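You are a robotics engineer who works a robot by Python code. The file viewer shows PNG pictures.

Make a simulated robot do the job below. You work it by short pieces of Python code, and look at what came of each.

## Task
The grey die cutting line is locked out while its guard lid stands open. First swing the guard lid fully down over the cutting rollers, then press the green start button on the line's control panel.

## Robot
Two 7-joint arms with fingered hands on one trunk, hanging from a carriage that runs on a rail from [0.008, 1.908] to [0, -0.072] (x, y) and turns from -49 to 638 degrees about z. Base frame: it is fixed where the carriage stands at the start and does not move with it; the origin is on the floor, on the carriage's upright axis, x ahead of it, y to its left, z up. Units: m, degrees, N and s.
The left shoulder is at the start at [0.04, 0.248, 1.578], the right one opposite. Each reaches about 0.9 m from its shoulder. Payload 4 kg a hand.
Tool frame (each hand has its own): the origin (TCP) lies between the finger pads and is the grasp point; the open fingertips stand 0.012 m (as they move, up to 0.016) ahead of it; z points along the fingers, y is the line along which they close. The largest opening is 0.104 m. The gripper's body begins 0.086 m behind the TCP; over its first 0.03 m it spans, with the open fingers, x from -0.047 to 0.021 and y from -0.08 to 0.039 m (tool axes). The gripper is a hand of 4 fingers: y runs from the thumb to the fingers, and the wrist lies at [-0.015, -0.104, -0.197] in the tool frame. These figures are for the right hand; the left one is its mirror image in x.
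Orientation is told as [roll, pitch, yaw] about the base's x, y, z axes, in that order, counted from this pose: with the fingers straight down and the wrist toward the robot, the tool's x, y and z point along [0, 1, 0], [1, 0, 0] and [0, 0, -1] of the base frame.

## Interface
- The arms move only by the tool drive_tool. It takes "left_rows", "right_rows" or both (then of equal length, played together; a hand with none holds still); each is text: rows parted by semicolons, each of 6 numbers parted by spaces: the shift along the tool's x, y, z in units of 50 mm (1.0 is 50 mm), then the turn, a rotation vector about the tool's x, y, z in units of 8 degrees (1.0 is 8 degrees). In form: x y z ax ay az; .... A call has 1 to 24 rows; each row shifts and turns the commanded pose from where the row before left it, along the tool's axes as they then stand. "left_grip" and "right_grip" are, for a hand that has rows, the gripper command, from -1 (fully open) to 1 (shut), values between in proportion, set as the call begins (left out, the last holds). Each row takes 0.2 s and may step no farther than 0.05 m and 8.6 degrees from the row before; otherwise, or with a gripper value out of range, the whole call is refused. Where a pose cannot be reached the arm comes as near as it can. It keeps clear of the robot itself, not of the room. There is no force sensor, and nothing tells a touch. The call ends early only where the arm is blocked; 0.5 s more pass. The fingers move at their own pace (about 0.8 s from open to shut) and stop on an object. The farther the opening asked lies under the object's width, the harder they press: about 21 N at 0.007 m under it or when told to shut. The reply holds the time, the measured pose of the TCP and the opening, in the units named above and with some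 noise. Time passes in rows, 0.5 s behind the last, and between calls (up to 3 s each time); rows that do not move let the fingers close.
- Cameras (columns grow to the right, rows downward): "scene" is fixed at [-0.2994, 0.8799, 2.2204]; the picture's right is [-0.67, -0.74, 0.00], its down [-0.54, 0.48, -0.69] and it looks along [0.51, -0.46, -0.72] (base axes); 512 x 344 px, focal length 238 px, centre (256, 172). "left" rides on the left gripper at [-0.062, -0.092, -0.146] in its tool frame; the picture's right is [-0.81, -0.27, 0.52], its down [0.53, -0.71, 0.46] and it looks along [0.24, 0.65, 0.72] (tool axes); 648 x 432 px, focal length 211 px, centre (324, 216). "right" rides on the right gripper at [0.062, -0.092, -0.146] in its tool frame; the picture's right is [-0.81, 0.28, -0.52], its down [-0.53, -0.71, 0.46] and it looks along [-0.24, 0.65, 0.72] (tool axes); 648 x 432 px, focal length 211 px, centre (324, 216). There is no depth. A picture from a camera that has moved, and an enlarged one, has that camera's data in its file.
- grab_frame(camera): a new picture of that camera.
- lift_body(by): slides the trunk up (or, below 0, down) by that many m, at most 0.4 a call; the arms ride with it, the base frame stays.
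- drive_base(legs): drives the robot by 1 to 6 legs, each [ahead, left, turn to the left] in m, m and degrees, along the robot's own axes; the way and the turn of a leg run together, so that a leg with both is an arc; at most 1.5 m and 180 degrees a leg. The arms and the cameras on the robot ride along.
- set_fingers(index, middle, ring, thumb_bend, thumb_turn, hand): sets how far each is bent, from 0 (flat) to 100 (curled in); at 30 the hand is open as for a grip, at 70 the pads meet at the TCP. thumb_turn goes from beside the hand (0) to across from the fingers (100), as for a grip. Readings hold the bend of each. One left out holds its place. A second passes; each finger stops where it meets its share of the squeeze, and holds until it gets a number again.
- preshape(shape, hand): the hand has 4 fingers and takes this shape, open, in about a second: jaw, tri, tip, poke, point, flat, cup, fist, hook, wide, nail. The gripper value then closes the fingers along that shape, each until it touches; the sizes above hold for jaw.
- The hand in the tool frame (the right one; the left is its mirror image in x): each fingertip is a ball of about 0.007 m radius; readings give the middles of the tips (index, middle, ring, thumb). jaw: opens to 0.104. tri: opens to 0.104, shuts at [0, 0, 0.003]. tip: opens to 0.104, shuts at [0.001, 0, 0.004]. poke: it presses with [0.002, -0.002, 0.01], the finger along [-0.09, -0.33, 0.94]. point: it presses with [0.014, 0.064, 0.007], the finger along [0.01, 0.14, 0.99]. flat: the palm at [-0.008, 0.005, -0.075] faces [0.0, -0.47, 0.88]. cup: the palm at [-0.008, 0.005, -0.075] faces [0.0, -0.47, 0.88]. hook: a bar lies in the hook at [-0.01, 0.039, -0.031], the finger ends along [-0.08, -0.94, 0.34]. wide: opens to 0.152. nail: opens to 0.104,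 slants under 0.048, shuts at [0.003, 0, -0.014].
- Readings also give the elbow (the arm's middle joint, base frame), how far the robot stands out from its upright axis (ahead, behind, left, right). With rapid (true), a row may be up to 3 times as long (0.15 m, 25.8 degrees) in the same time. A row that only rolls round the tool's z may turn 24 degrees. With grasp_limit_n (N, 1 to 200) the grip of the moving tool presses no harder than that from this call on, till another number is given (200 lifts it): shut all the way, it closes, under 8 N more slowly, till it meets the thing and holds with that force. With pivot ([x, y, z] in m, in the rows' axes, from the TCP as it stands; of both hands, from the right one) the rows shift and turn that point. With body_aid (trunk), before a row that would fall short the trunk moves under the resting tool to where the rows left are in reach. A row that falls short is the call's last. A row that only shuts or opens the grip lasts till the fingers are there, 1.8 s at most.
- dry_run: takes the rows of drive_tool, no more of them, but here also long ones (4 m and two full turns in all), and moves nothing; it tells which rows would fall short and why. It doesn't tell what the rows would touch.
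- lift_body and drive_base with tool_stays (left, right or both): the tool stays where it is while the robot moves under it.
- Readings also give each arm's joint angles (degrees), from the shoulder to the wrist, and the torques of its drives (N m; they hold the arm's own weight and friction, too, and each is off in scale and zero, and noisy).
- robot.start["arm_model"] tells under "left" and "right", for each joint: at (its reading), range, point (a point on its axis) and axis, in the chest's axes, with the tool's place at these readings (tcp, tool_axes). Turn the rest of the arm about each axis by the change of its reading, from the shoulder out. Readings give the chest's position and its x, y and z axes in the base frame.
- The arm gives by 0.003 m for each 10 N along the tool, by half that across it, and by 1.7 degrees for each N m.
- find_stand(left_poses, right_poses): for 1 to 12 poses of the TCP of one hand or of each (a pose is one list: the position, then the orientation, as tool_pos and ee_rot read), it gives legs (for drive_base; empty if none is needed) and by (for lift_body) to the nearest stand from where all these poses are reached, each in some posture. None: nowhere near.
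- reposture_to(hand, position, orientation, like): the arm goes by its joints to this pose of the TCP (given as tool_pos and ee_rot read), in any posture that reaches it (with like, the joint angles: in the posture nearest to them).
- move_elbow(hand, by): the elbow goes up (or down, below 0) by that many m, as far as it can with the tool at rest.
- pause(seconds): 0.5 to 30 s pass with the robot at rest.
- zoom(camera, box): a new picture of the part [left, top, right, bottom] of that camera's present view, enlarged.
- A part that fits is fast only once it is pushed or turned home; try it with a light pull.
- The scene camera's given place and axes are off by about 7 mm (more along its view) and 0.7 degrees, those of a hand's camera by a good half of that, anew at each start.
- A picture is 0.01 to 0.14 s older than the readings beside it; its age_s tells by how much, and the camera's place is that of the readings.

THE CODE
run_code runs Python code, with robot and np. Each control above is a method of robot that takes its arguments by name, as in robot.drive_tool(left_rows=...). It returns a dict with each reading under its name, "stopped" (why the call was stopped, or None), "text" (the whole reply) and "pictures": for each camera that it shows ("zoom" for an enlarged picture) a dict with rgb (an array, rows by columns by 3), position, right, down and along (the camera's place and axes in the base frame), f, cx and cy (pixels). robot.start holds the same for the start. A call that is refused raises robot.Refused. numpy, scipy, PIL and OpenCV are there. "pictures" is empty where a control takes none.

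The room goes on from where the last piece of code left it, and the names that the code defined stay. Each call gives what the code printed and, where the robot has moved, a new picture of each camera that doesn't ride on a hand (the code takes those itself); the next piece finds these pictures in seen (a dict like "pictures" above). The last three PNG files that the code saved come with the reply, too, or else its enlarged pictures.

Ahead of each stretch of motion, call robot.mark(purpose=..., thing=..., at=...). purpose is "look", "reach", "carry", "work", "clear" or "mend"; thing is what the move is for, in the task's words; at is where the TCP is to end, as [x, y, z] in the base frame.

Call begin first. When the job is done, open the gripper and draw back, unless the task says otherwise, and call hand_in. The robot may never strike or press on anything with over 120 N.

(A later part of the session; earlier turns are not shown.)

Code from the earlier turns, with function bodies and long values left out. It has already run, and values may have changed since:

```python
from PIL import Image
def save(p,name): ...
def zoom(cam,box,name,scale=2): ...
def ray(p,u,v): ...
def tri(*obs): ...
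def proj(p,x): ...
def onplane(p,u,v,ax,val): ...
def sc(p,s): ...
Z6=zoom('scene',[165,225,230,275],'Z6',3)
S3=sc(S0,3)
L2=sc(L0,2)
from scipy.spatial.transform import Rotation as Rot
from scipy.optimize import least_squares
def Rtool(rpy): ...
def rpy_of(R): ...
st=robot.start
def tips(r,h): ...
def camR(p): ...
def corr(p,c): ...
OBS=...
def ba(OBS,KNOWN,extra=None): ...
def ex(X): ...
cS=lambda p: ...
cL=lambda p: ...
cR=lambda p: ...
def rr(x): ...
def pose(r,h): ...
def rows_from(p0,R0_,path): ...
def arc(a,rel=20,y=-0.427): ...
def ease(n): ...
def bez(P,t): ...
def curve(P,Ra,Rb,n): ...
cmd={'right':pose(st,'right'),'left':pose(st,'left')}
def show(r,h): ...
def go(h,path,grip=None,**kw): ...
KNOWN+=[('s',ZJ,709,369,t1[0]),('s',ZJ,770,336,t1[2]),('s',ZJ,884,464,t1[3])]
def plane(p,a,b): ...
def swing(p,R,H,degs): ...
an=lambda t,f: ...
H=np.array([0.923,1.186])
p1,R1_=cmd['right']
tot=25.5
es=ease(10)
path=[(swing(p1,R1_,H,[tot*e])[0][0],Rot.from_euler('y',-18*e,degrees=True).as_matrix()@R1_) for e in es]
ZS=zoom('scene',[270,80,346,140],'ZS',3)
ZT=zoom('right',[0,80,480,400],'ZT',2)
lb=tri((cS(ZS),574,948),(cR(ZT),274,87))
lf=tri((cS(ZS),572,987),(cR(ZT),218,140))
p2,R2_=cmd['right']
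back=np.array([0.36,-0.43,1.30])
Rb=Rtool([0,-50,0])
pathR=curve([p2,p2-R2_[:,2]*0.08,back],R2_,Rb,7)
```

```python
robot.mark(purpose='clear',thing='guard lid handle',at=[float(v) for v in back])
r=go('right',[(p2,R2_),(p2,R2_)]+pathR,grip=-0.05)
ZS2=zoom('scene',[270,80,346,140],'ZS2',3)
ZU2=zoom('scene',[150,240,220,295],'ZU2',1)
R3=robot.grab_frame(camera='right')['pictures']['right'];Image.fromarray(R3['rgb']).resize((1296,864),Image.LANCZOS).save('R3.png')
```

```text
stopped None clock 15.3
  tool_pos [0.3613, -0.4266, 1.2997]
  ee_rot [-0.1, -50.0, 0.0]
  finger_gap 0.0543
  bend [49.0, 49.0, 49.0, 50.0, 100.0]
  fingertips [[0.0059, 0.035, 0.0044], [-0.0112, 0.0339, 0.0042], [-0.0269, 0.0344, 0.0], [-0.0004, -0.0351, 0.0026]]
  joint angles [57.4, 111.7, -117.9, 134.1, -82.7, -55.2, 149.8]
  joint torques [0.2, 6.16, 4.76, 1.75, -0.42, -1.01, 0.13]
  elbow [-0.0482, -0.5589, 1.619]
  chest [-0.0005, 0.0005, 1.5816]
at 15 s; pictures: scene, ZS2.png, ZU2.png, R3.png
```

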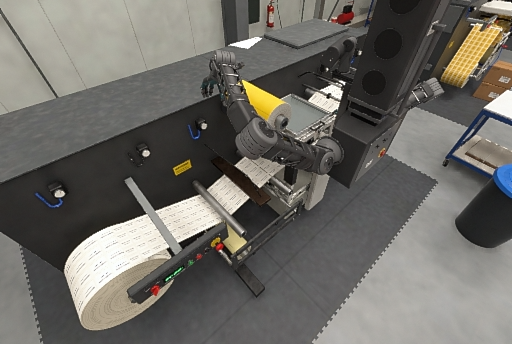

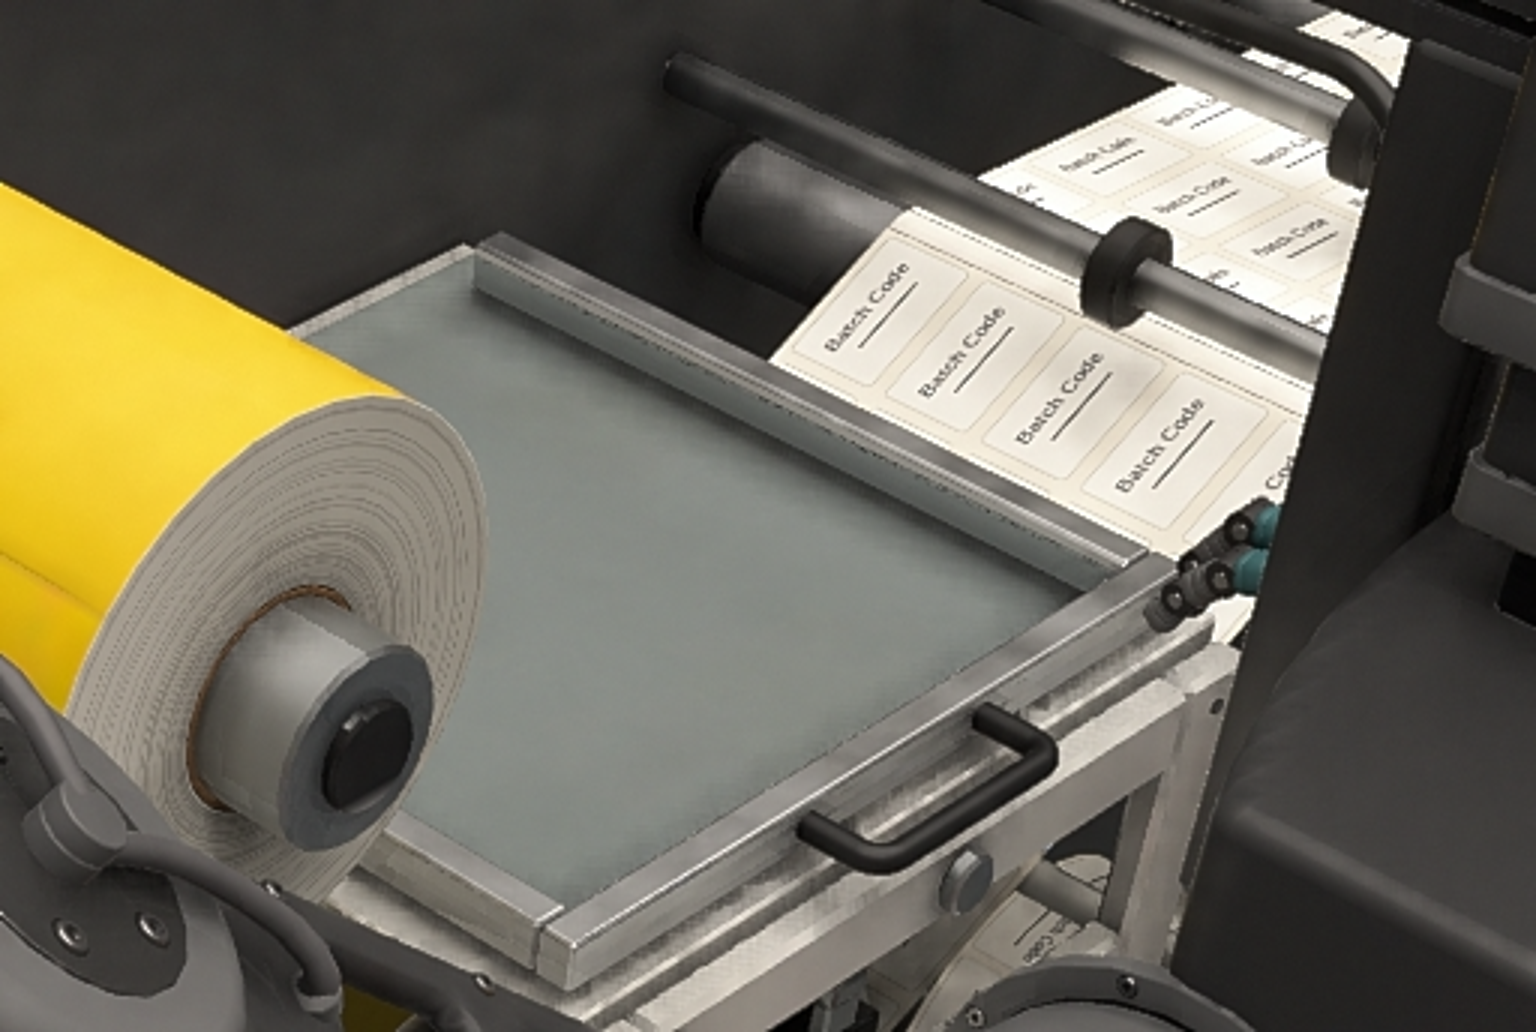

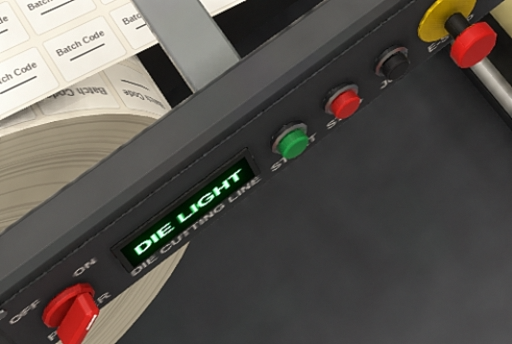

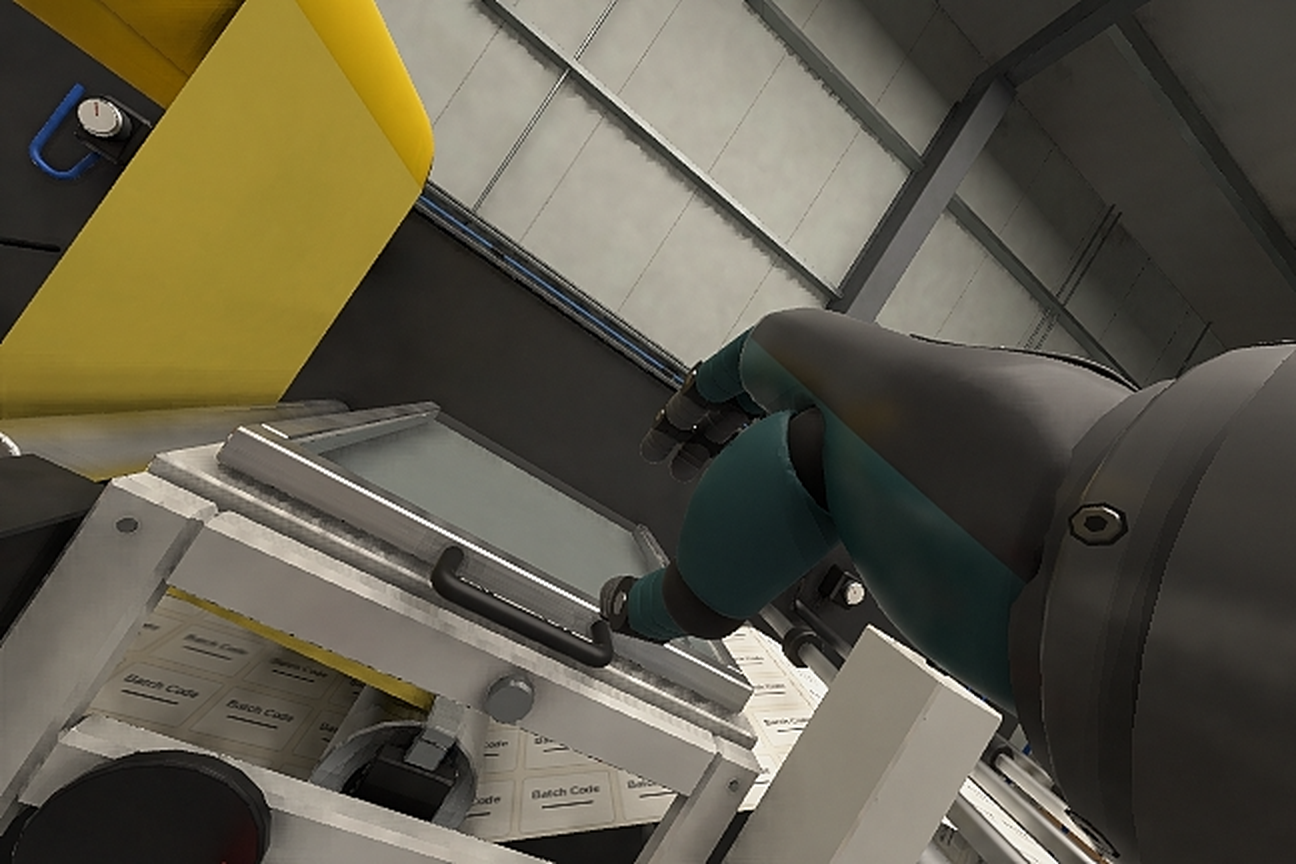

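```python
am=st['arm_model']['left']
def fk(q,am=am,chest=np.array([0,0,1.578])):
    R=np.eye(3);t=np.zeros(3);pts=[]
    for a,a0_,p,ax in zip(q,am['at'],am['point'],am['axis']):
        p=np.array(p);pts.append(R@p+t+chest)
        Q=Rot.from_rotvec(np.array(ax)/np.linalg.norm(ax)*np.radians(a-a0_)).as_matrix()
        t=t+R@(p-Q@p);R=R@Q
    return R@np.array(am['tcp'])+t+chest,R@np.array(am['tool_axes']).T,np.array(pts)
rg=np.array(am['range'])
def ik(p,R,q0):
    def f(q):
        a,B,_=fk(q);return np.r_[(a-p)*1000,np.degrees(Rot.from_matrix(B.T@R).as_rotvec())*3,(q-q0)*0.02,(q-rg.mean(1))/(rg[:,1]-rg[:,0])*1.0]
    s=least_squares(f,np.clip(q0,rg[:,0]+.1,rg[:,1]-.1),bounds=(rg[:,0],rg[:,1]));return s.x,np.linalg.norm(s.fun[:6])
fing=np.array([0.09,-0.33,0.94]);fing/=np.linalg.norm(fing);ptip=np.array([-0.002,-0.002,0.01])
def pokeR(roll,pitch=0,yaw=0):
    # finger along +x (tilted down by pitch, left by yaw); roll 0: palm down, 90: thumb side up
    e3=fing;e2=np.array([0,1,0.])-e3*e3[1];e2/=np.linalg.norm(e2);e1=np.cross(e2,e3)
    W=np.array([[0,1,0],[0,0,1],[1,0,0.]]).T
    return Rot.from_euler('xyz',[-roll,pitch,yaw],degrees=True).as_matrix()@W@np.array([e1,e2,e3])
btn=np.array([0.245,0.795,1.12])
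pl0,Rl0=cmd['left']
for roll,pitch,yaw in ((90,0,0),(90,15,0),(90,20,10),(70,20,10),(110,10,0),(60,25,15),(130,0,0)):
    Rp=pokeR(roll,pitch,yaw);tcp=btn-Rp@ptip
    pre=tcp-np.array([0.06,0,0])
    path=curve([pl0,[0.30,0.62,1.6],pre+[-0.06,-0.02,0.2],pre],Rl0,Rp,22)+[(tcp+[0.008,0,0],Rp)]
    q=np.array(am['at']);E=[]
    for p,R in path: q,e=ik(p,R,q);E.append(e)
    print(roll,pitch,yaw,rpy_of(Rp).round(0),'q',q.round(0),'err',round(max(E),2),'elbow',fk(q)[2][3],'wrist',fk(q)[2][5],'rot',round(np.degrees(Rot.from_matrix(Rl0.T@Rp).magnitude())))
    print('   ',robot.dry_run(left_rows=rows_from(pl0,Rl0,path))['text'])
```

```text
90 0 0 [-95.  -0. 109.] q [ 21.  12. 115.  55.  92. -56. -38.] err 0.01 elbow [0.1407 0.3438 1.2831] wrist [0.0936 0.6307 1.0833] rot 134
    every row is in reach
left fingertips at the last pose, as now bent (base frame): [[0.228, 0.848, 1.122], [0.23, 0.849, 1.105], [0.228, 0.85, 1.088], [0.266, 0.737, 1.116]]
90 15 0 [-81.  -5. 109.] q [ 21.   7. 109.  68.  81. -47. -34.] err 0.01 elbow [0.144  0.3165 1.2767] wrist [0.0895 0.6307 1.1258] rot 125
    every row is in reach
left fingertips at the last pose, as now bent (base frame): [[0.23, 0.848, 1.128], [0.228, 0.85, 1.112], [0.221, 0.85, 1.096], [0.265, 0.737, 1.113]]
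90 20 10 [-77.  -6. 118.] q [ 24.   1. 106.  76.  82. -34. -37.] err 0.01 elbow [0.1619 0.2827 1.2777] wrist [0.1217 0.605  1.1401] rot 129
    every row is in reach
left fingertips at the last pose, as now bent (base frame): [[0.221, 0.843, 1.131], [0.217, 0.844, 1.114], [0.209, 0.842, 1.099], [0.274, 0.74, 1.112]]
70 20 10 [-82. -25. 113.] q [ 23.  10. 115.  59.  97. -56. -68.] err 0.01 elbow [0.1494 0.3333 1.283 ] wrist [0.0996 0.6239 1.0893] rot 117
    every row is in reach
left fingertips at the last pose, as now bent (base frame): [[0.228, 0.839, 1.148], [0.224, 0.846, 1.133], [0.215, 0.851, 1.118], [0.267, 0.742, 1.094]]
110 10 0 [-79.  15. 113.] q [ 20.   3. 104.  79.  56. -41.   7.] err 0.01 elbow [0.1459 0.2942 1.2732] wrist [0.0998 0.6281 1.1691] rot 139
    every row is in reach
left fingertips at the last pose, as now bent (base frame): [[0.226, 0.846, 1.108], [0.225, 0.842, 1.091], [0.22, 0.836, 1.076], [0.269, 0.74, 1.133]]
60 25 15 [-78. -35. 112.] q [ 22.  11. 115.  57. 100. -59. -81.] err 0.01 elbow [0.1459 0.3378 1.283 ] wrist [0.099  0.6254 1.0841] rot 111
    every row is in reach
left fingertips at the last pose, as now bent (base frame): [[0.232, 0.834, 1.157], [0.225, 0.843, 1.143], [0.215, 0.849, 1.131], [0.265, 0.747, 1.086]]
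130 0 0 [-80.  37. 115.] q [ 20.   5. 103.  81.  38. -51.  41.] err 0.01 elbow [0.1456 0.3054 1.275 ] wrist [0.0936 0.6456 1.1975] rot 155
    every row is in reach
left fingertips at the last pose, as now bent (base frame): [[0.228, 0.837, 1.086], [0.23, 0.828, 1.072], [0.227, 0.817, 1.059], [0.266, 0.749, 1.153]]
at 15 s; pictures: scene
```

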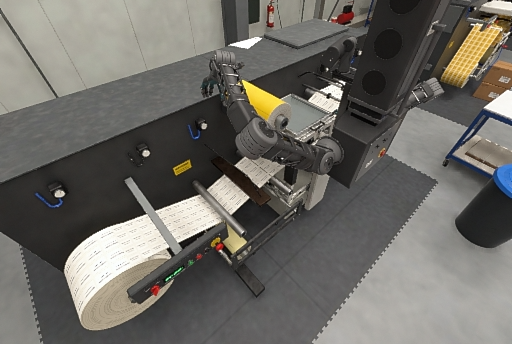

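```python
robot.mark(purpose='reach',thing='green start button',at=[0.235,0.795,1.12])
r=robot.preshape(shape='poke',hand='left');show(r,'left')
ft=np.array(r['left_fingertips'])
for roll,pitch,yaw in ((90,15,0),(90,15,-10),(75,15,-5),(100,10,-8)):
    Rp=pokeR(roll,pitch,yaw);print(roll,pitch,yaw,'\n',(ft-ptip)@Rp.T,'cam',Rp@(np.array([-0.062,-0.092,-0.146])-ptip))
L1=robot.grab_frame(camera='left')['pictures']['left'];Image.fromarray(L1['rgb']).resize((1296,864),Image.LANCZOS).save('L1.png')
```

```text
stopped None clock 16.9
  tool_pos [0.5342, 0.3619, 1.6822]
  ee_rot [0.1, 0.1, 0.0]
  finger_gap 0.0001
  bend [66.0, 92.0, 93.0, 100.0, 94.0]
  fingertips [[-0.0016, 0.0078, 0.0055], [0.0093, -0.0035, -0.0452], [0.0252, -0.0069, -0.0522], [-0.0113, 0.0005, -0.0381]]
  joint angles [-15.4, 125.9, 39.1, 93.6, 111.0, -71.0, 26.3]
  joint torques [9.43, 9.55, 7.77, -5.16, -0.3, 0.49, -0.12]
  elbow [0.1179, 0.4966, 1.7732]
  chest [-0.0005, 0.0005, 1.5816]
90 15 0 
 [[-0.0074  0.0078  0.0011]
 [-0.0529 -0.0192 -0.0029]
 [-0.0611 -0.0242 -0.0178]
 [-0.0441 -0.0137  0.0166]] cam [-0.1065 -0.1381  0.075 ]
90 15 -10 
 [[-0.0059  0.009   0.0011]
 [-0.0554 -0.0097 -0.0029]
 [-0.0643 -0.0132 -0.0178]
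 [-0.0458 -0.0059  0.0166]] cam [-0.1289 -0.1175  0.075 ]
75 15 -5 
 [[-0.0062  0.0083  0.0031]
 [-0.0551 -0.0095 -0.0072]
 [-0.0635 -0.0093 -0.0228]
 [-0.0461 -0.0105  0.0131]] cam [-0.1284 -0.1343  0.039 ]
100 10 -8 
 [[-0.0066  0.0085 -0.0008]
 [-0.0544 -0.0143 -0.004 ]
 [-0.062  -0.0211 -0.0184]
 [-0.0463 -0.0063  0.015 ]] cam [-0.1254 -0.1118  0.0884]
at 17 s; pictures: scene, L1.png
```

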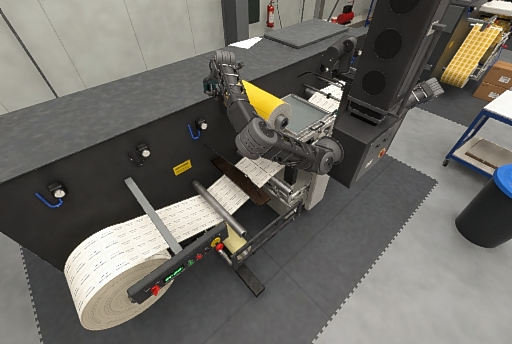

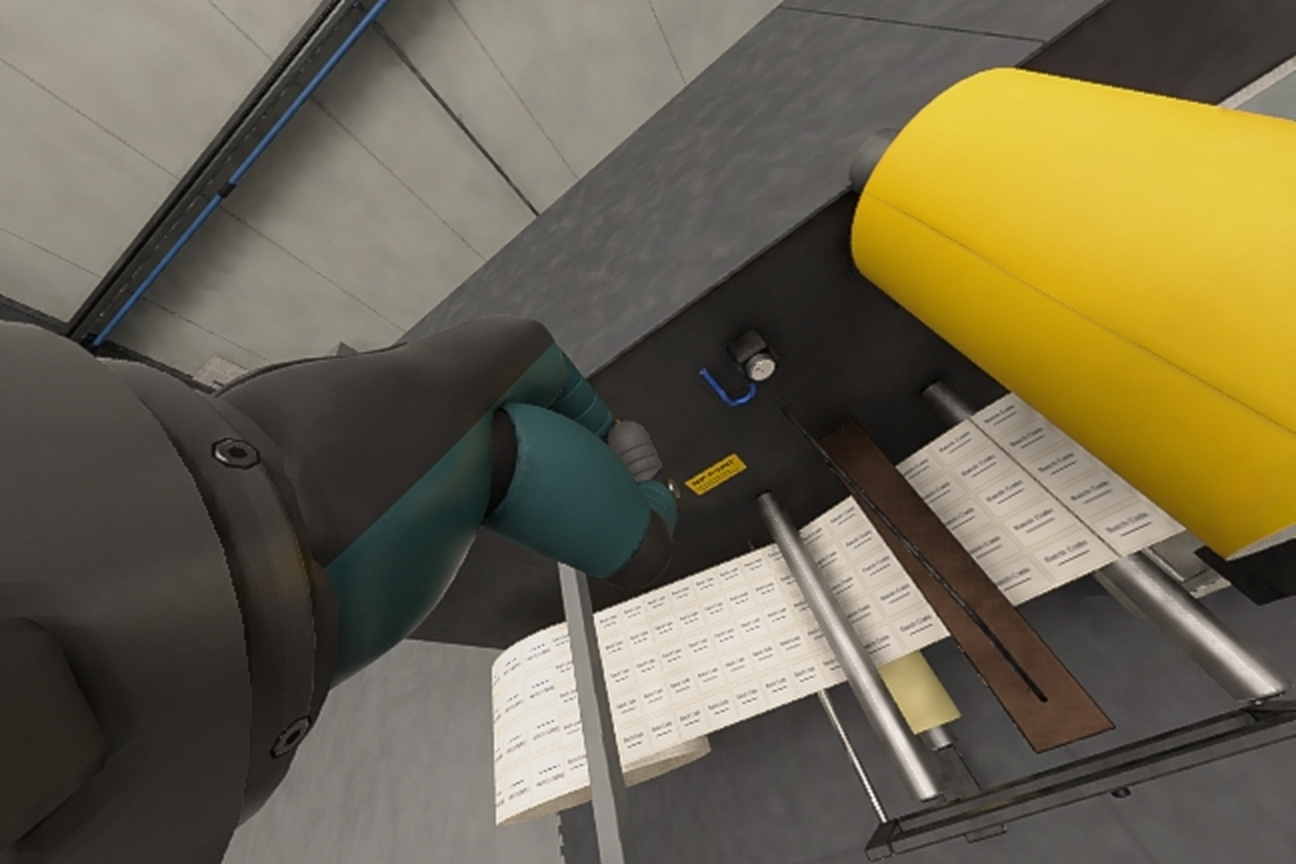

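```python
ball=ft[0].copy()
Rp=pokeR(90,12,-3)
def campic(p,R):
    return dict(position=p+R@np.array([-0.062,-0.092,-0.146]),right=R@np.array([-0.81,-0.27,0.52]),down=R@np.array([0.53,-0.71,0.46]),along=R@np.array([0.24,0.65,0.72]),f=422,cx=648,cy=432)
preL=np.array([0.165,0.795,1.135])-Rp@ball
for b in ([0.22,0.798,1.172],[0.24,0.795,1.132],[0.26,0.792,1.091]): print(proj(campic(preL,Rp),b))
pathL=curve([pl0,[0.33,0.60,1.60],[0.10,0.78,1.36],preL],Rl0,Rp,22)
lo,hi=np.array([0.21,0.5,1.03]),np.array([0.33,1.12,1.23])
q=np.array(am['at'])
for p,R in pathL:
    q,e=ik(p,R,q);pts=fk(q)[2]
    hand=[p+R@np.array(v) for v in ([0,0,0.012],[0.047,0.04,-0.05],[-0.023,0.04,-0.05],[0.047,-0.055,-0.05],[-0.023,-0.055,-0.05],[-0.062,-0.092,-0.146])]
    dist=lambda x:np.linalg.norm(np.maximum(0,np.maximum(lo-x,x-hi)))
    print(p.round(3),round(min(map(dist,hand)),3),round(min(dist(pts[3]+t*(pts[5]-pts[3])) for t in np.linspace(0,1,8)),3),q.round(0))
rows=rows_from(pl0,Rl0,pathL);A=np.array([[float(v) for v in s.split()] for s in rows.split(';')]);print(np.linalg.norm(A[:,:3],axis=1).max(),np.linalg.norm(A[:,3:],axis=1).max())
print(robot.dry_run(left_rows=rows)['text'])
```

```text
[782.4799 508.5253]
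[742.727 573.399]
[707.4655 629.625 ]
[0.522 0.377 1.677] 0.491 0.536 [-11. 121.  37.  97. 108. -71.  29.]
[0.505 0.396 1.67 ] 0.474 0.515 [ -6. 115.  34. 102. 104. -72.  32.]
[0.486 0.417 1.66 ] 0.455 0.48 [  1. 107.  31. 107.  97. -75.  35.]
[0.465 0.441 1.649] 0.434 0.416 [  8.  94.  31. 112.  88. -82.  37.]
[0.441 0.466 1.635] 0.411 0.34 [  8.  79.  39. 117.  78. -92.  37.]
[0.415 0.493 1.618] 0.387 0.281 [  6.  67.  48. 122.  71. -97.  34.]
[0.388 0.521 1.599] 0.363 0.239 [   4.   56.   57.  125.   67. -100.   31.]
[0.36  0.55  1.576] 0.338 0.211 [   1.   47.   65.  128.   64. -101.   27.]
[0.331 0.579 1.551] 0.312 0.197 [ -0.  38.  72. 129.  62. -99.  22.]
[0.302 0.608 1.524] 0.285 0.197 [ -1.  30.  79. 129.  62. -96.  17.]
[0.274 0.635 1.494] 0.249 0.205 [ -1.  23.  85. 127.  62. -93.  13.]
[0.248 0.662 1.461] 0.214 0.21 [  0.  17.  90. 124.  63. -89.   9.]
[0.223 0.687 1.426] 0.182 0.212 [  1.  13.  94. 120.  65. -85.   5.]
[0.201 0.709 1.39 ] 0.154 0.21 [  3.  10.  98. 115.  66. -81.   1.]
[0.183 0.729 1.353] 0.119 0.206 [  4.   8. 101. 109.  68. -77.  -3.]
[0.169 0.746 1.315] 0.086 0.202 [  6.   7. 104. 103.  70. -73.  -6.]
[0.159 0.76  1.278] 0.06 0.194 [  7.   6. 107.  97.  72. -70. -10.]
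[0.153 0.77  1.242] 0.046 0.187 [  9.   6. 109.  91.  74. -67. -13.]
[0.151 0.778 1.209] 0.047 0.179 [ 10.   7. 110.  85.  76. -64. -17.]
[0.153 0.782 1.18 ] 0.045 0.172 [ 12.   7. 112.  79.  78. -61. -20.]
[0.157 0.785 1.154] 0.042 0.164 [ 13.   8. 113.  74.  80. -59. -23.]
[0.162 0.786 1.133] 0.037 0.157 [ 14.   8. 115.  70.  82. -58. -26.]
0.9937831956719735 0.908166945005157
every row is in reach
left fingertips at the last pose, as now bent (base frame): [[0.166, 0.793, 1.133], [0.12, 0.769, 1.127], [0.112, 0.764, 1.112], [0.128, 0.774, 1.146]]
at 17 s; pictures: scene
```

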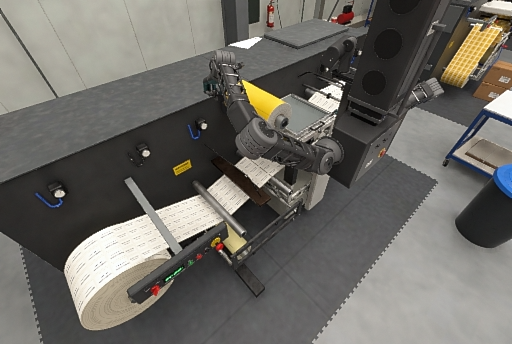

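```python
robot.mark(purpose='reach',thing='green start button',at=[0.235,0.79,1.12])
pathL=curve([pl0,[0.33,0.60,1.60],[0.10,0.78,1.36],preL],Rl0,Rp,23)
r=go('left',pathL)
L3=robot.grab_frame(camera='left')['pictures']['left'];Image.fromarray(L3['rgb']).resize((1296,864),Image.LANCZOS).save('L3.png')
ZX=zoom('scene',[170,235,245,300],'ZX',3)
ZY=zoom('left',[300,220,462,328],'ZY',2)
```

```text
stopped None clock 22.0
  tool_pos [0.1633, 0.7868, 1.1306]
  ee_rot [-84.4, -3.8, 105.9]
  finger_gap 0.0001
  bend [71.0, 93.0, 95.0, 100.0, 100.0]
  fingertips [[-0.0017, -0.0003, 0.0025], [0.0091, -0.0045, -0.0466], [0.0251, -0.0077, -0.0547], [-0.0059, -0.0033, -0.041]]
  joint angles [15.9, 9.3, 117.4, 69.1, 79.6, -59.9, -27.5]
  joint torques [1.61, 9.8, -2.84, 6.07, 0.67, -0.32, -0.1]
  elbow [0.1135, 0.3288, 1.2669]
  chest [-0.0003, -0.0007, 1.5785]
at 22 s; pictures: scene, L3.png, ZX.png, ZY.png
```

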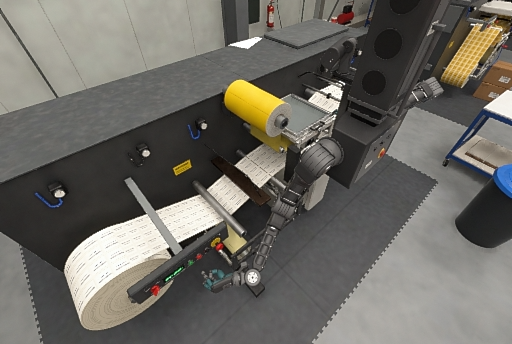

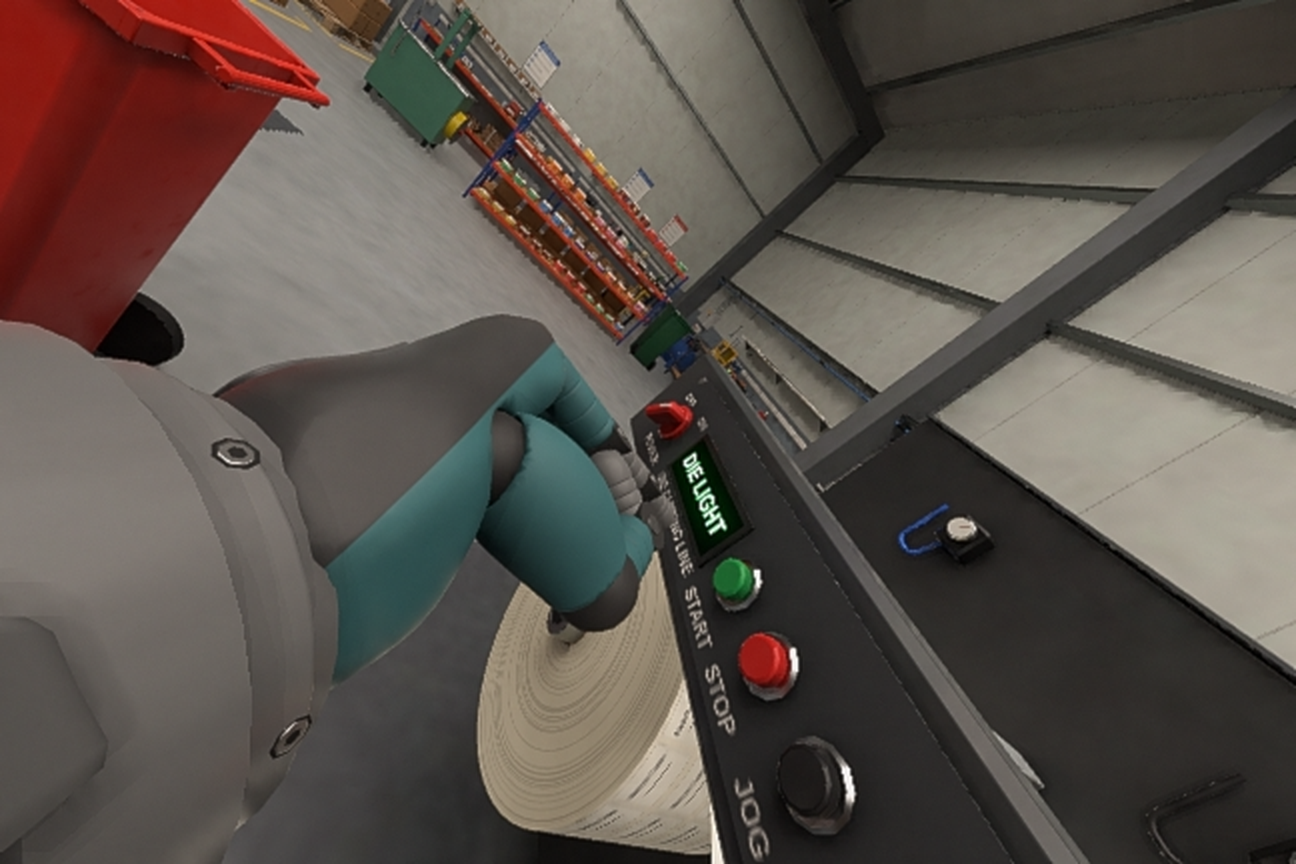

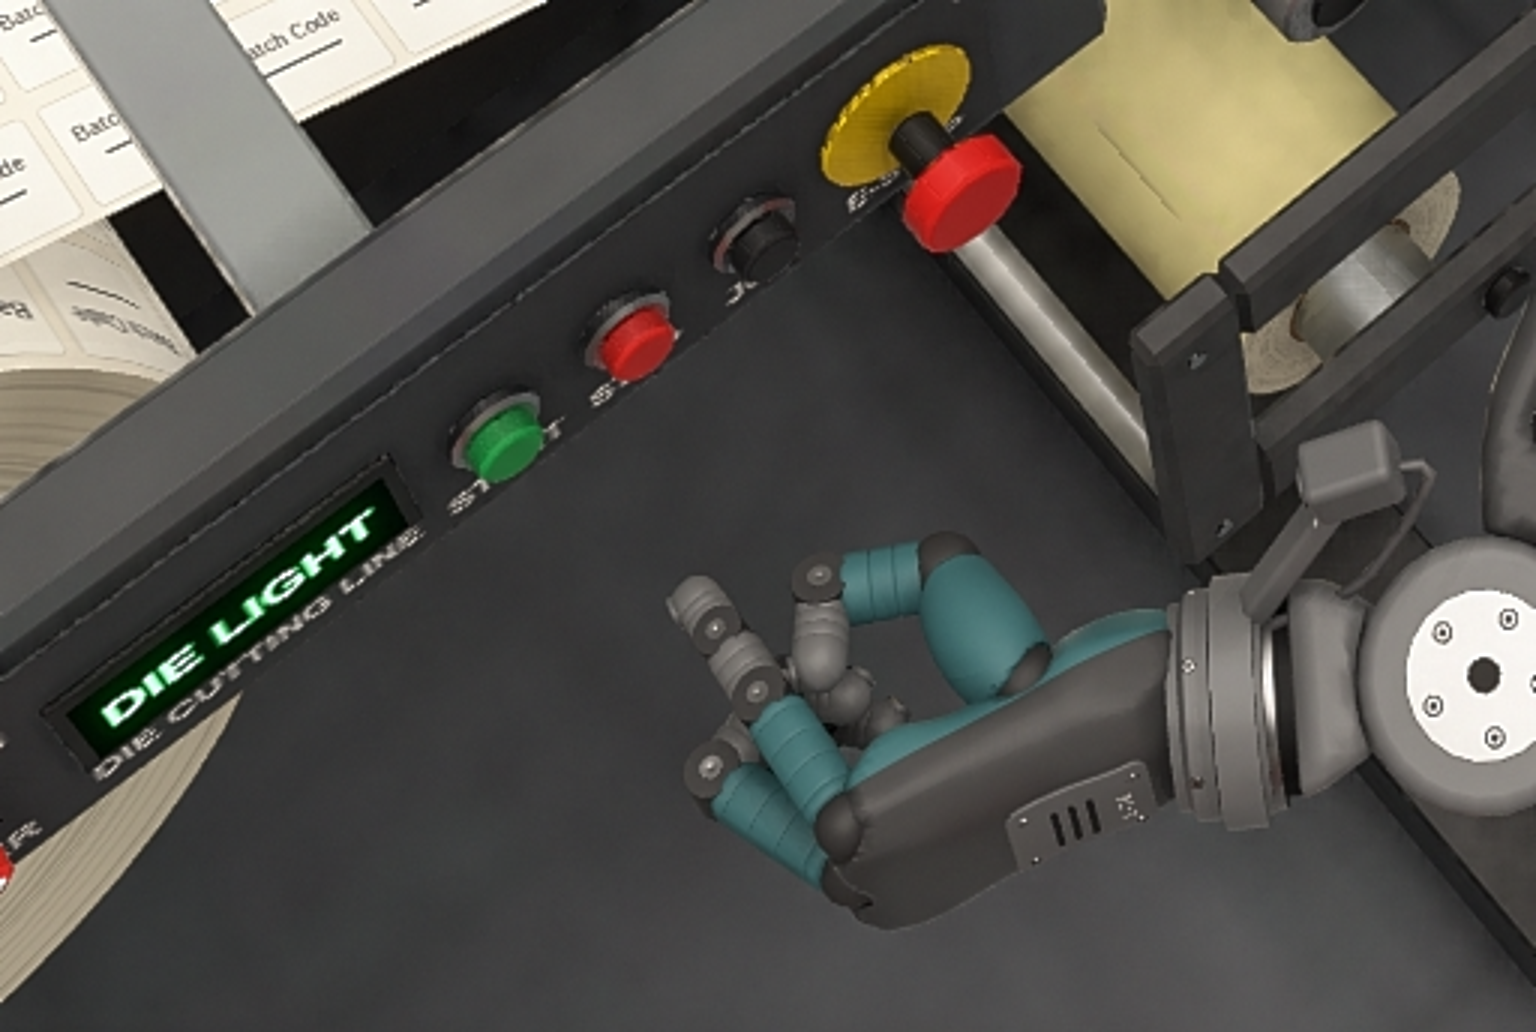

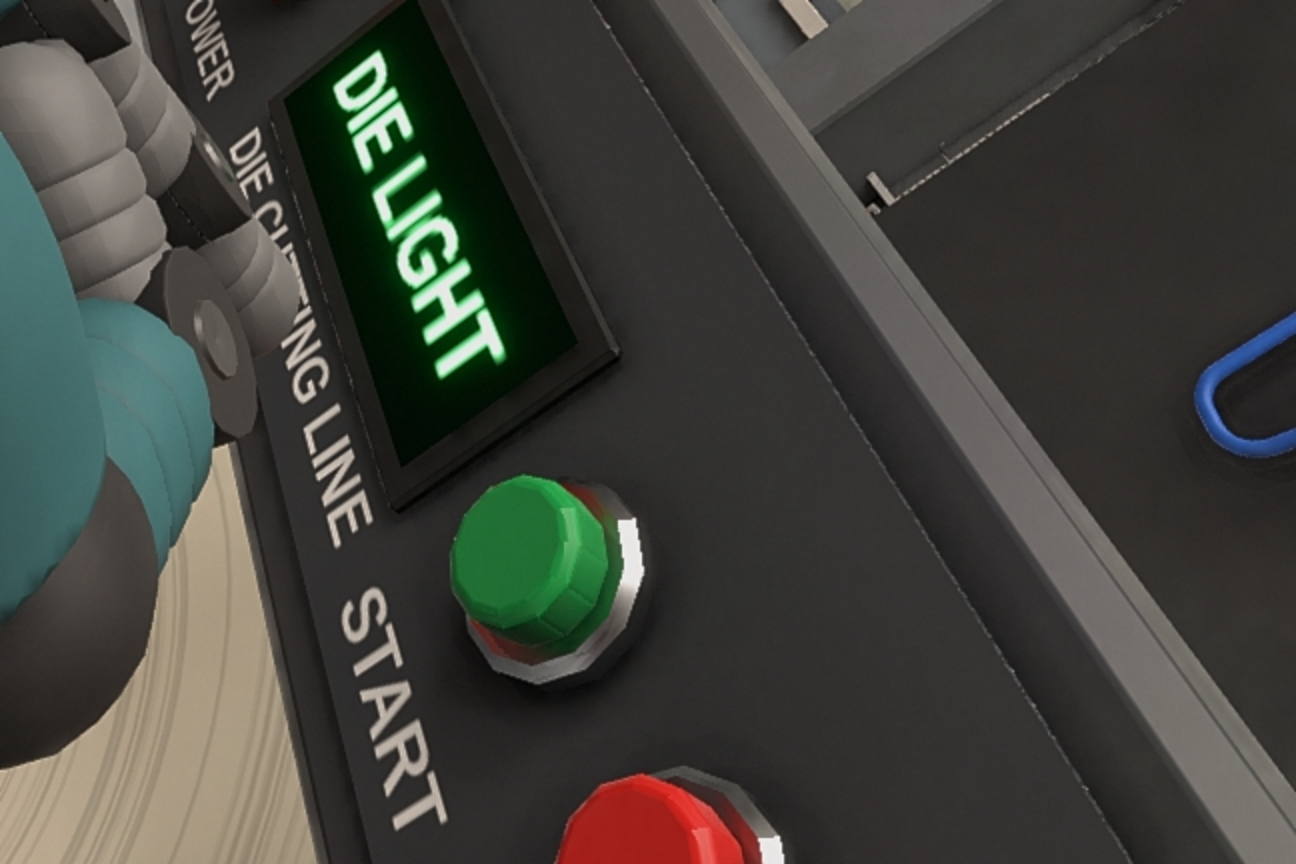

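```python
B,e=tri((cS(ZX),511,453),(cL(ZY),508,546));print('green',B,e)
print('red',tri((cS(ZX),643,351),(cL(sc(L3,2)),758,659)))
print('disp TR',tri((cS(ZX),382,478),(cL(ZY),577,343)),'BR',tri((cS(ZX),410,523),(cL(ZY),402,466)))
print('disp TL',tri((cS(ZX),66,714),(cL(ZY),416,0)),'BL',tri((cS(ZX),98,760),(cL(ZY),285,101)))
tl=tips(r,'left');print('tips',tl)
print('tip in scene',proj(cS(ZX),tl[0]),'in hand cam',proj(cL(ZY),tl[0]))
print('tip tri',tri((cS(ZX),696,598),(cL(ZY),262,318)))
print('thumb knuckle',tri((cS(ZX),819,575),(cL(ZY),214,338)))
print('bezel',tri((cS(ZX),495,433),(cL(ZY),553,585)))
print('estop',onplane(cS(ZX),972,205,2,B[2]))
```

```text
green [0.2435 0.796  1.1212] [0.001, 0.001]
red (array([0.2436, 0.7504, 1.1214]), [0.0013, 0.0013])
disp TR (array([0.2545, 0.8284, 1.1382]), [0.0002, 0.0002]) BR (array([0.2541, 0.8277, 1.1042]), [0.0005, 0.0005])
disp TL (array([0.2567, 0.9268, 1.1369]), [0.0009, 0.0009]) BL (array([0.2566, 0.9276, 1.1023]), [0.0008, 0.0008])
tips [[0.166  0.7871 1.132 ]
 [0.119  0.7698 1.1258]
 [0.1103 0.7651 1.1105]
 [0.1257 0.772  1.1402]]
tip in scene [675.2698 620.6889] in hand cam [204.7633 272.8065]
tip tri (array([0.167 , 0.7789, 1.1358]), [0.0013, 0.0013])
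thumb knuckle (array([0.1431, 0.7514, 1.1463]), [0.0003, 0.0003])
bezel (array([0.2532, 0.7955, 1.1205]), [0.0001, 0.0001])
estop [0.2161 0.6481 1.1212]
at 22 s; pictures: none, as the robot has not moved
```

```python
ZY2=zoom('left',[300,225,354,275],'ZY2',2)
ZX2=zoom('scene',[195,268,225,290],'ZX2',2)
print(proj(cS(ZX2),tl[0]),proj(cL(ZY2),tl[0]),proj(cS(ZX2),tl[3]),proj(cL(ZY2),tl[3]))
print(ZX2['f']*0.007/1.19, ZY2['f']*0.007/0.185)
```

```text
[251.1047 190.4249] [623.7688 502.785 ] [489.8862 310.3849] [167.4254 158.5382]
43.78588235294118 137.91135135135136
at 22 s; pictures: ZY2.png, ZX2.png
```

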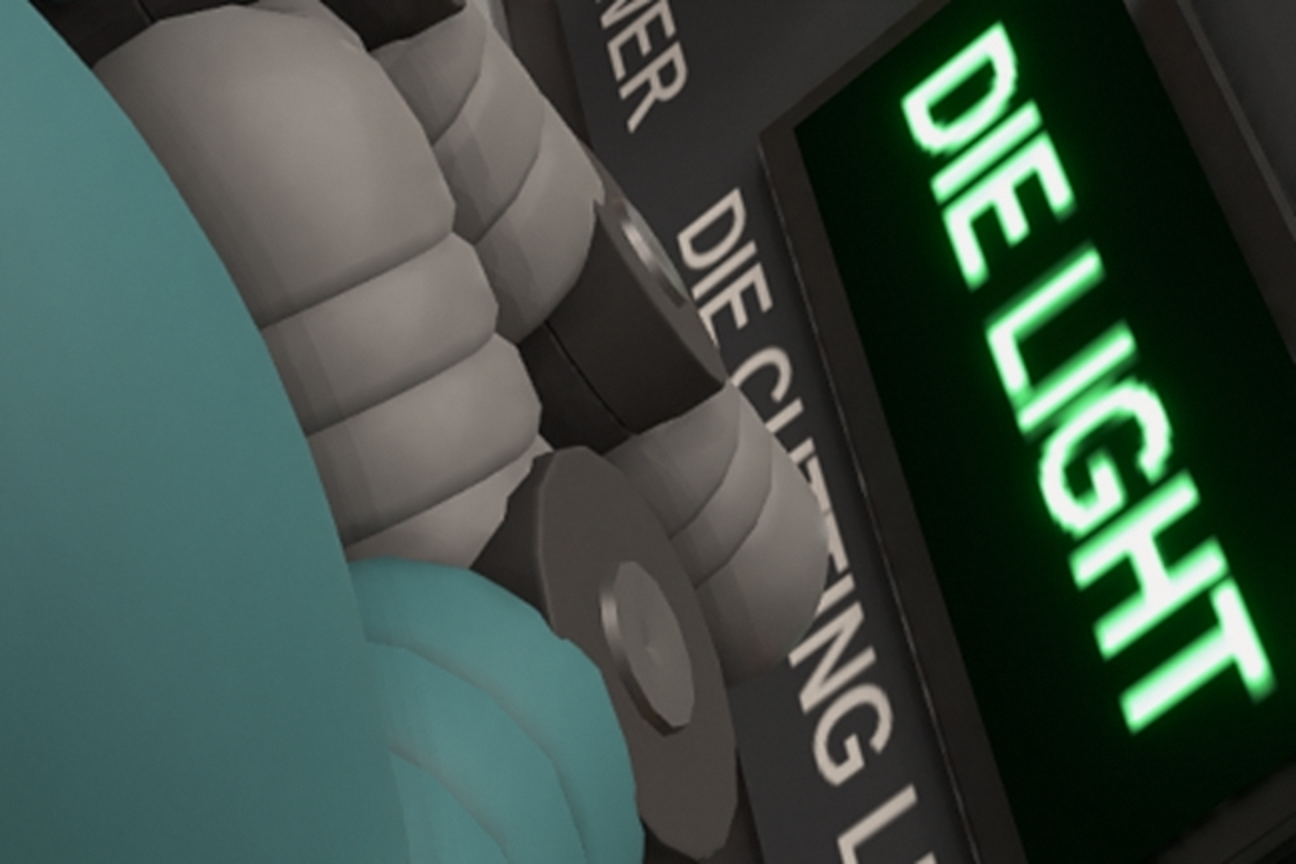

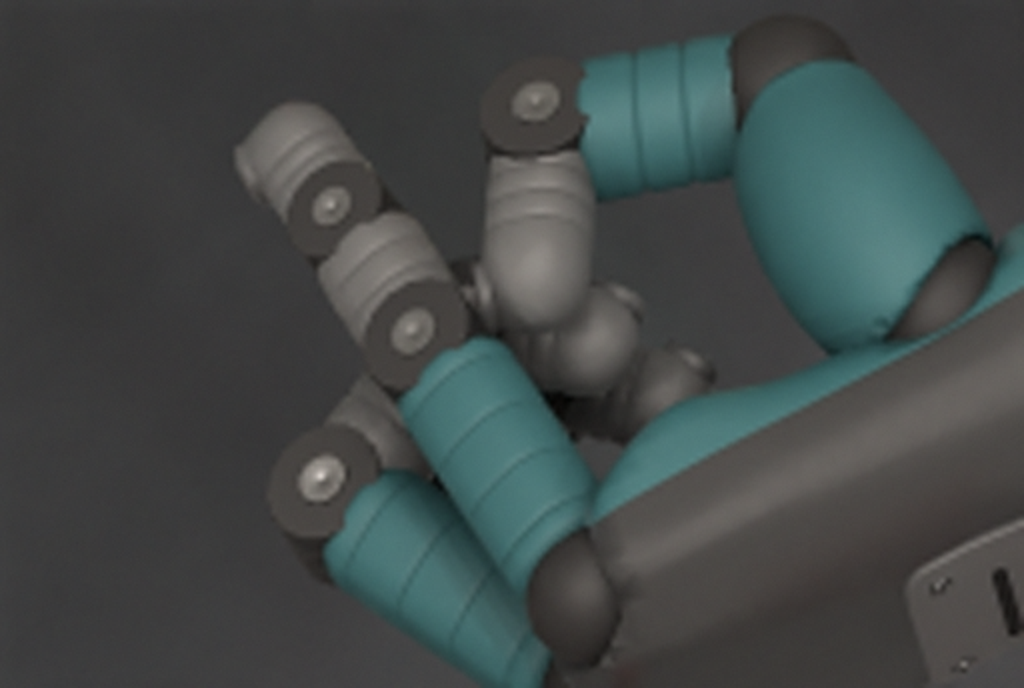

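```python
T,e=tri((cS(ZX2),293,150),(cL(ZY2),700,555));print(T,e,'rel',B-T)
OBS.update({'green':[('s',ZX,511,453),('l',ZY,508,546)],'dTR':[('s',ZX,382,478),('l',ZY,577,343)],'dBR':[('s',ZX,410,523),('l',ZY,402,466)],'dBL':[('s',ZX,98,760),('l',ZY,285,101)],'tip':[('s',ZX2,293,150),('l',ZY2,700,555)],'kn':[('s',ZX2,536,101),('l',ZY2,648,645)]})
KN2=KNOWN+[('s',ZX2,293,150,tl[0]),('s',ZX2,537,280,tl[3])]
def ex2(X): return ex(X)+list((X['tip']-tl[0])/0.0012)+[(X['dBR'][0]-X['dBL'][0])/.0007,(X['dBR'][2]-X['dBL'][2])/.0007]
C2,X2=ba(OBS,KN2,ex2)
print(X2['green'],X2['tip'],X2['green']-X2['tip'],X2['dTR'],X2['dBR'],X2['dBL'])
```

```text
[0.1652 0.7798 1.1359] [0.0001, 0.0001] rel [ 0.0783  0.0163 -0.0148]
cost 17.698997217409175 70
[[ 0.0011 -0.     -0.0114]
 [-0.0017  0.0004  0.0016]
 [-0.0017 -0.0007  0.0038]] [[ 0.1757  0.0136  0.3286]
 [-0.0797 -0.2889  0.1672]
 [ 0.1041  0.0027  0.3825]]
[0.2467 0.8026 1.1163] [0.1674 0.7862 1.1317] [ 0.0793  0.0164 -0.0154] [0.2579 0.835  1.1344] [0.2584 0.8355 1.0986] [0.259  0.9351 1.0984]
at 22 s; pictures: none, as the robot has not moved
```

```python
pm=np.array(r['left_tool_pos']);pc=cmd['left'][0];print(pm-pc)
rel=np.array([0.079,0.0163,-0.015])
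touch=pc+rel-np.array([0.007,0,0])
near=touch-np.array([0.010,0,0])
robot.mark(purpose='reach',thing='green start button',at=[float(v) for v in touch])
r=go('left',curve([pc,near-[0.03,0,0],near],Rp,Rp,5))
ZX3=zoom('scene',[180,250,220,280],'ZX3',2)
ZY3=zoom('left',[300,225,400,300],'ZY3',2)
```

```text
[ 0.0016  0.0008 -0.0028]
stopped None clock 23.4
  tool_pos [0.2258, 0.8001, 1.1163]
  ee_rot [-84.4, -4.0, 106.0]
  finger_gap 0.0001
  bend [71.0, 93.0, 95.0, 100.0, 100.0]
  fingertips [[-0.0017, -0.0003, 0.0025], [0.0091, -0.0045, -0.0466], [0.0251, -0.0077, -0.0547], [-0.0059, -0.0033, -0.041]]
  joint angles [20.8, 12.3, 115.7, 62.0, 78.3, -55.6, -34.4]
  joint torques [2.95, 10.63, -3.3, 5.81, 0.66, -0.4, -0.1]
  elbow [0.1392, 0.3441, 1.2811]
  chest [0.0005, 0.0009, 1.5769]
at 23 s; pictures: scene, ZX3.png, ZY3.png
```

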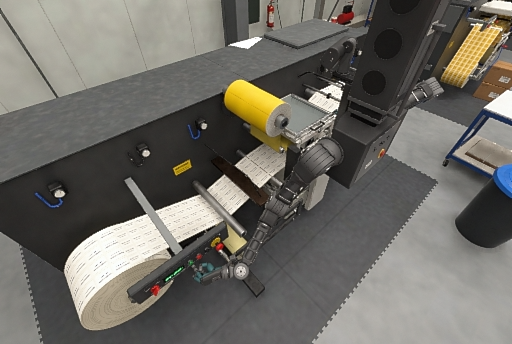

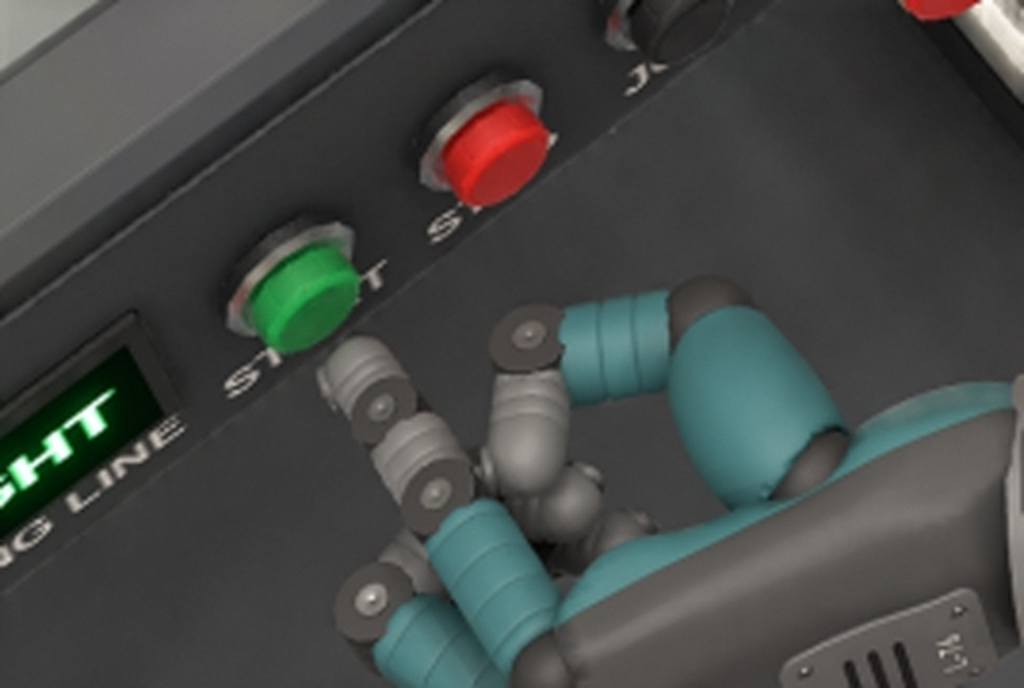

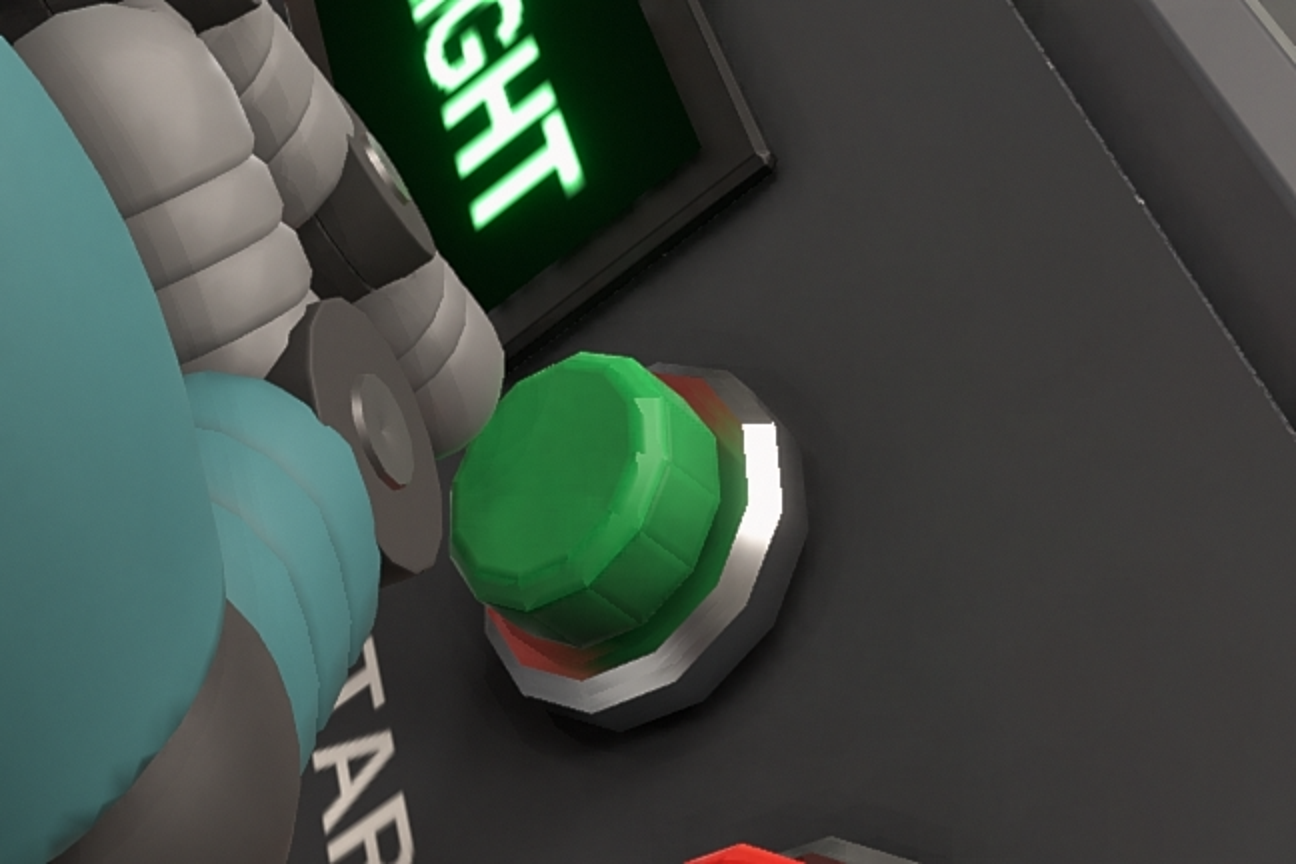

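```python
cS2=lambda p:corr(p,C2['s']);cL2=lambda p:corr(p,C2['l'])
B3=tri((cS2(ZX3),318,312),(cL2(ZY3),545,470));T3=tri((cS2(ZX3),359,371),(cL2(ZY3),415,378));d=B3[0]-T3[0];print(B3,T3,d)
assert abs(d[1])<0.005 and abs(d[2])<0.005 and 0.012<d[0]<0.022
pc=cmd['left'][0]
deep=pc+np.array([d[0]-0.007+0.008,d[1]*0.7,d[2]*0.7])
robot.mark(purpose='work',thing='green start button',at=[float(v) for v in deep])
r=go('left',[(pc+(deep-pc)*t,Rp) for t in (0.35,0.6,0.82,1.0)])
ZX4=zoom('scene',[150,240,220,295],'ZX4',2)
ZY4=zoom('left',[290,200,420,310],'ZY4',2)
```

```text
(array([0.246 , 0.8016, 1.1166]), [0.0003, 0.0003]) (array([0.2303, 0.8017, 1.1164]), [0.0001, 0.0001]) [ 0.0158 -0.      0.0002]
stopped None clock 24.6
  tool_pos [0.2381, 0.8008, 1.1167]
  ee_rot [-84.2, -3.8, 106.0]
  finger_gap 0.0001
  bend [71.0, 93.0, 95.0, 100.0, 100.0]
  fingertips [[-0.0017, -0.0003, 0.0025], [0.0091, -0.0045, -0.0466], [0.0251, -0.0077, -0.0547], [-0.0059, -0.0033, -0.041]]
  joint angles [22.0, 12.0, 114.9, 62.1, 78.1, -54.5, -35.0]
  joint torques [5.27, 9.88, -5.36, 4.8, 0.41, -1.17, -0.14]
  elbow [0.1454, 0.3427, 1.2826]
  chest [0.0001, 0.0008, 1.5769]
at 25 s; pictures: scene, ZX4.png, ZY4.png
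```

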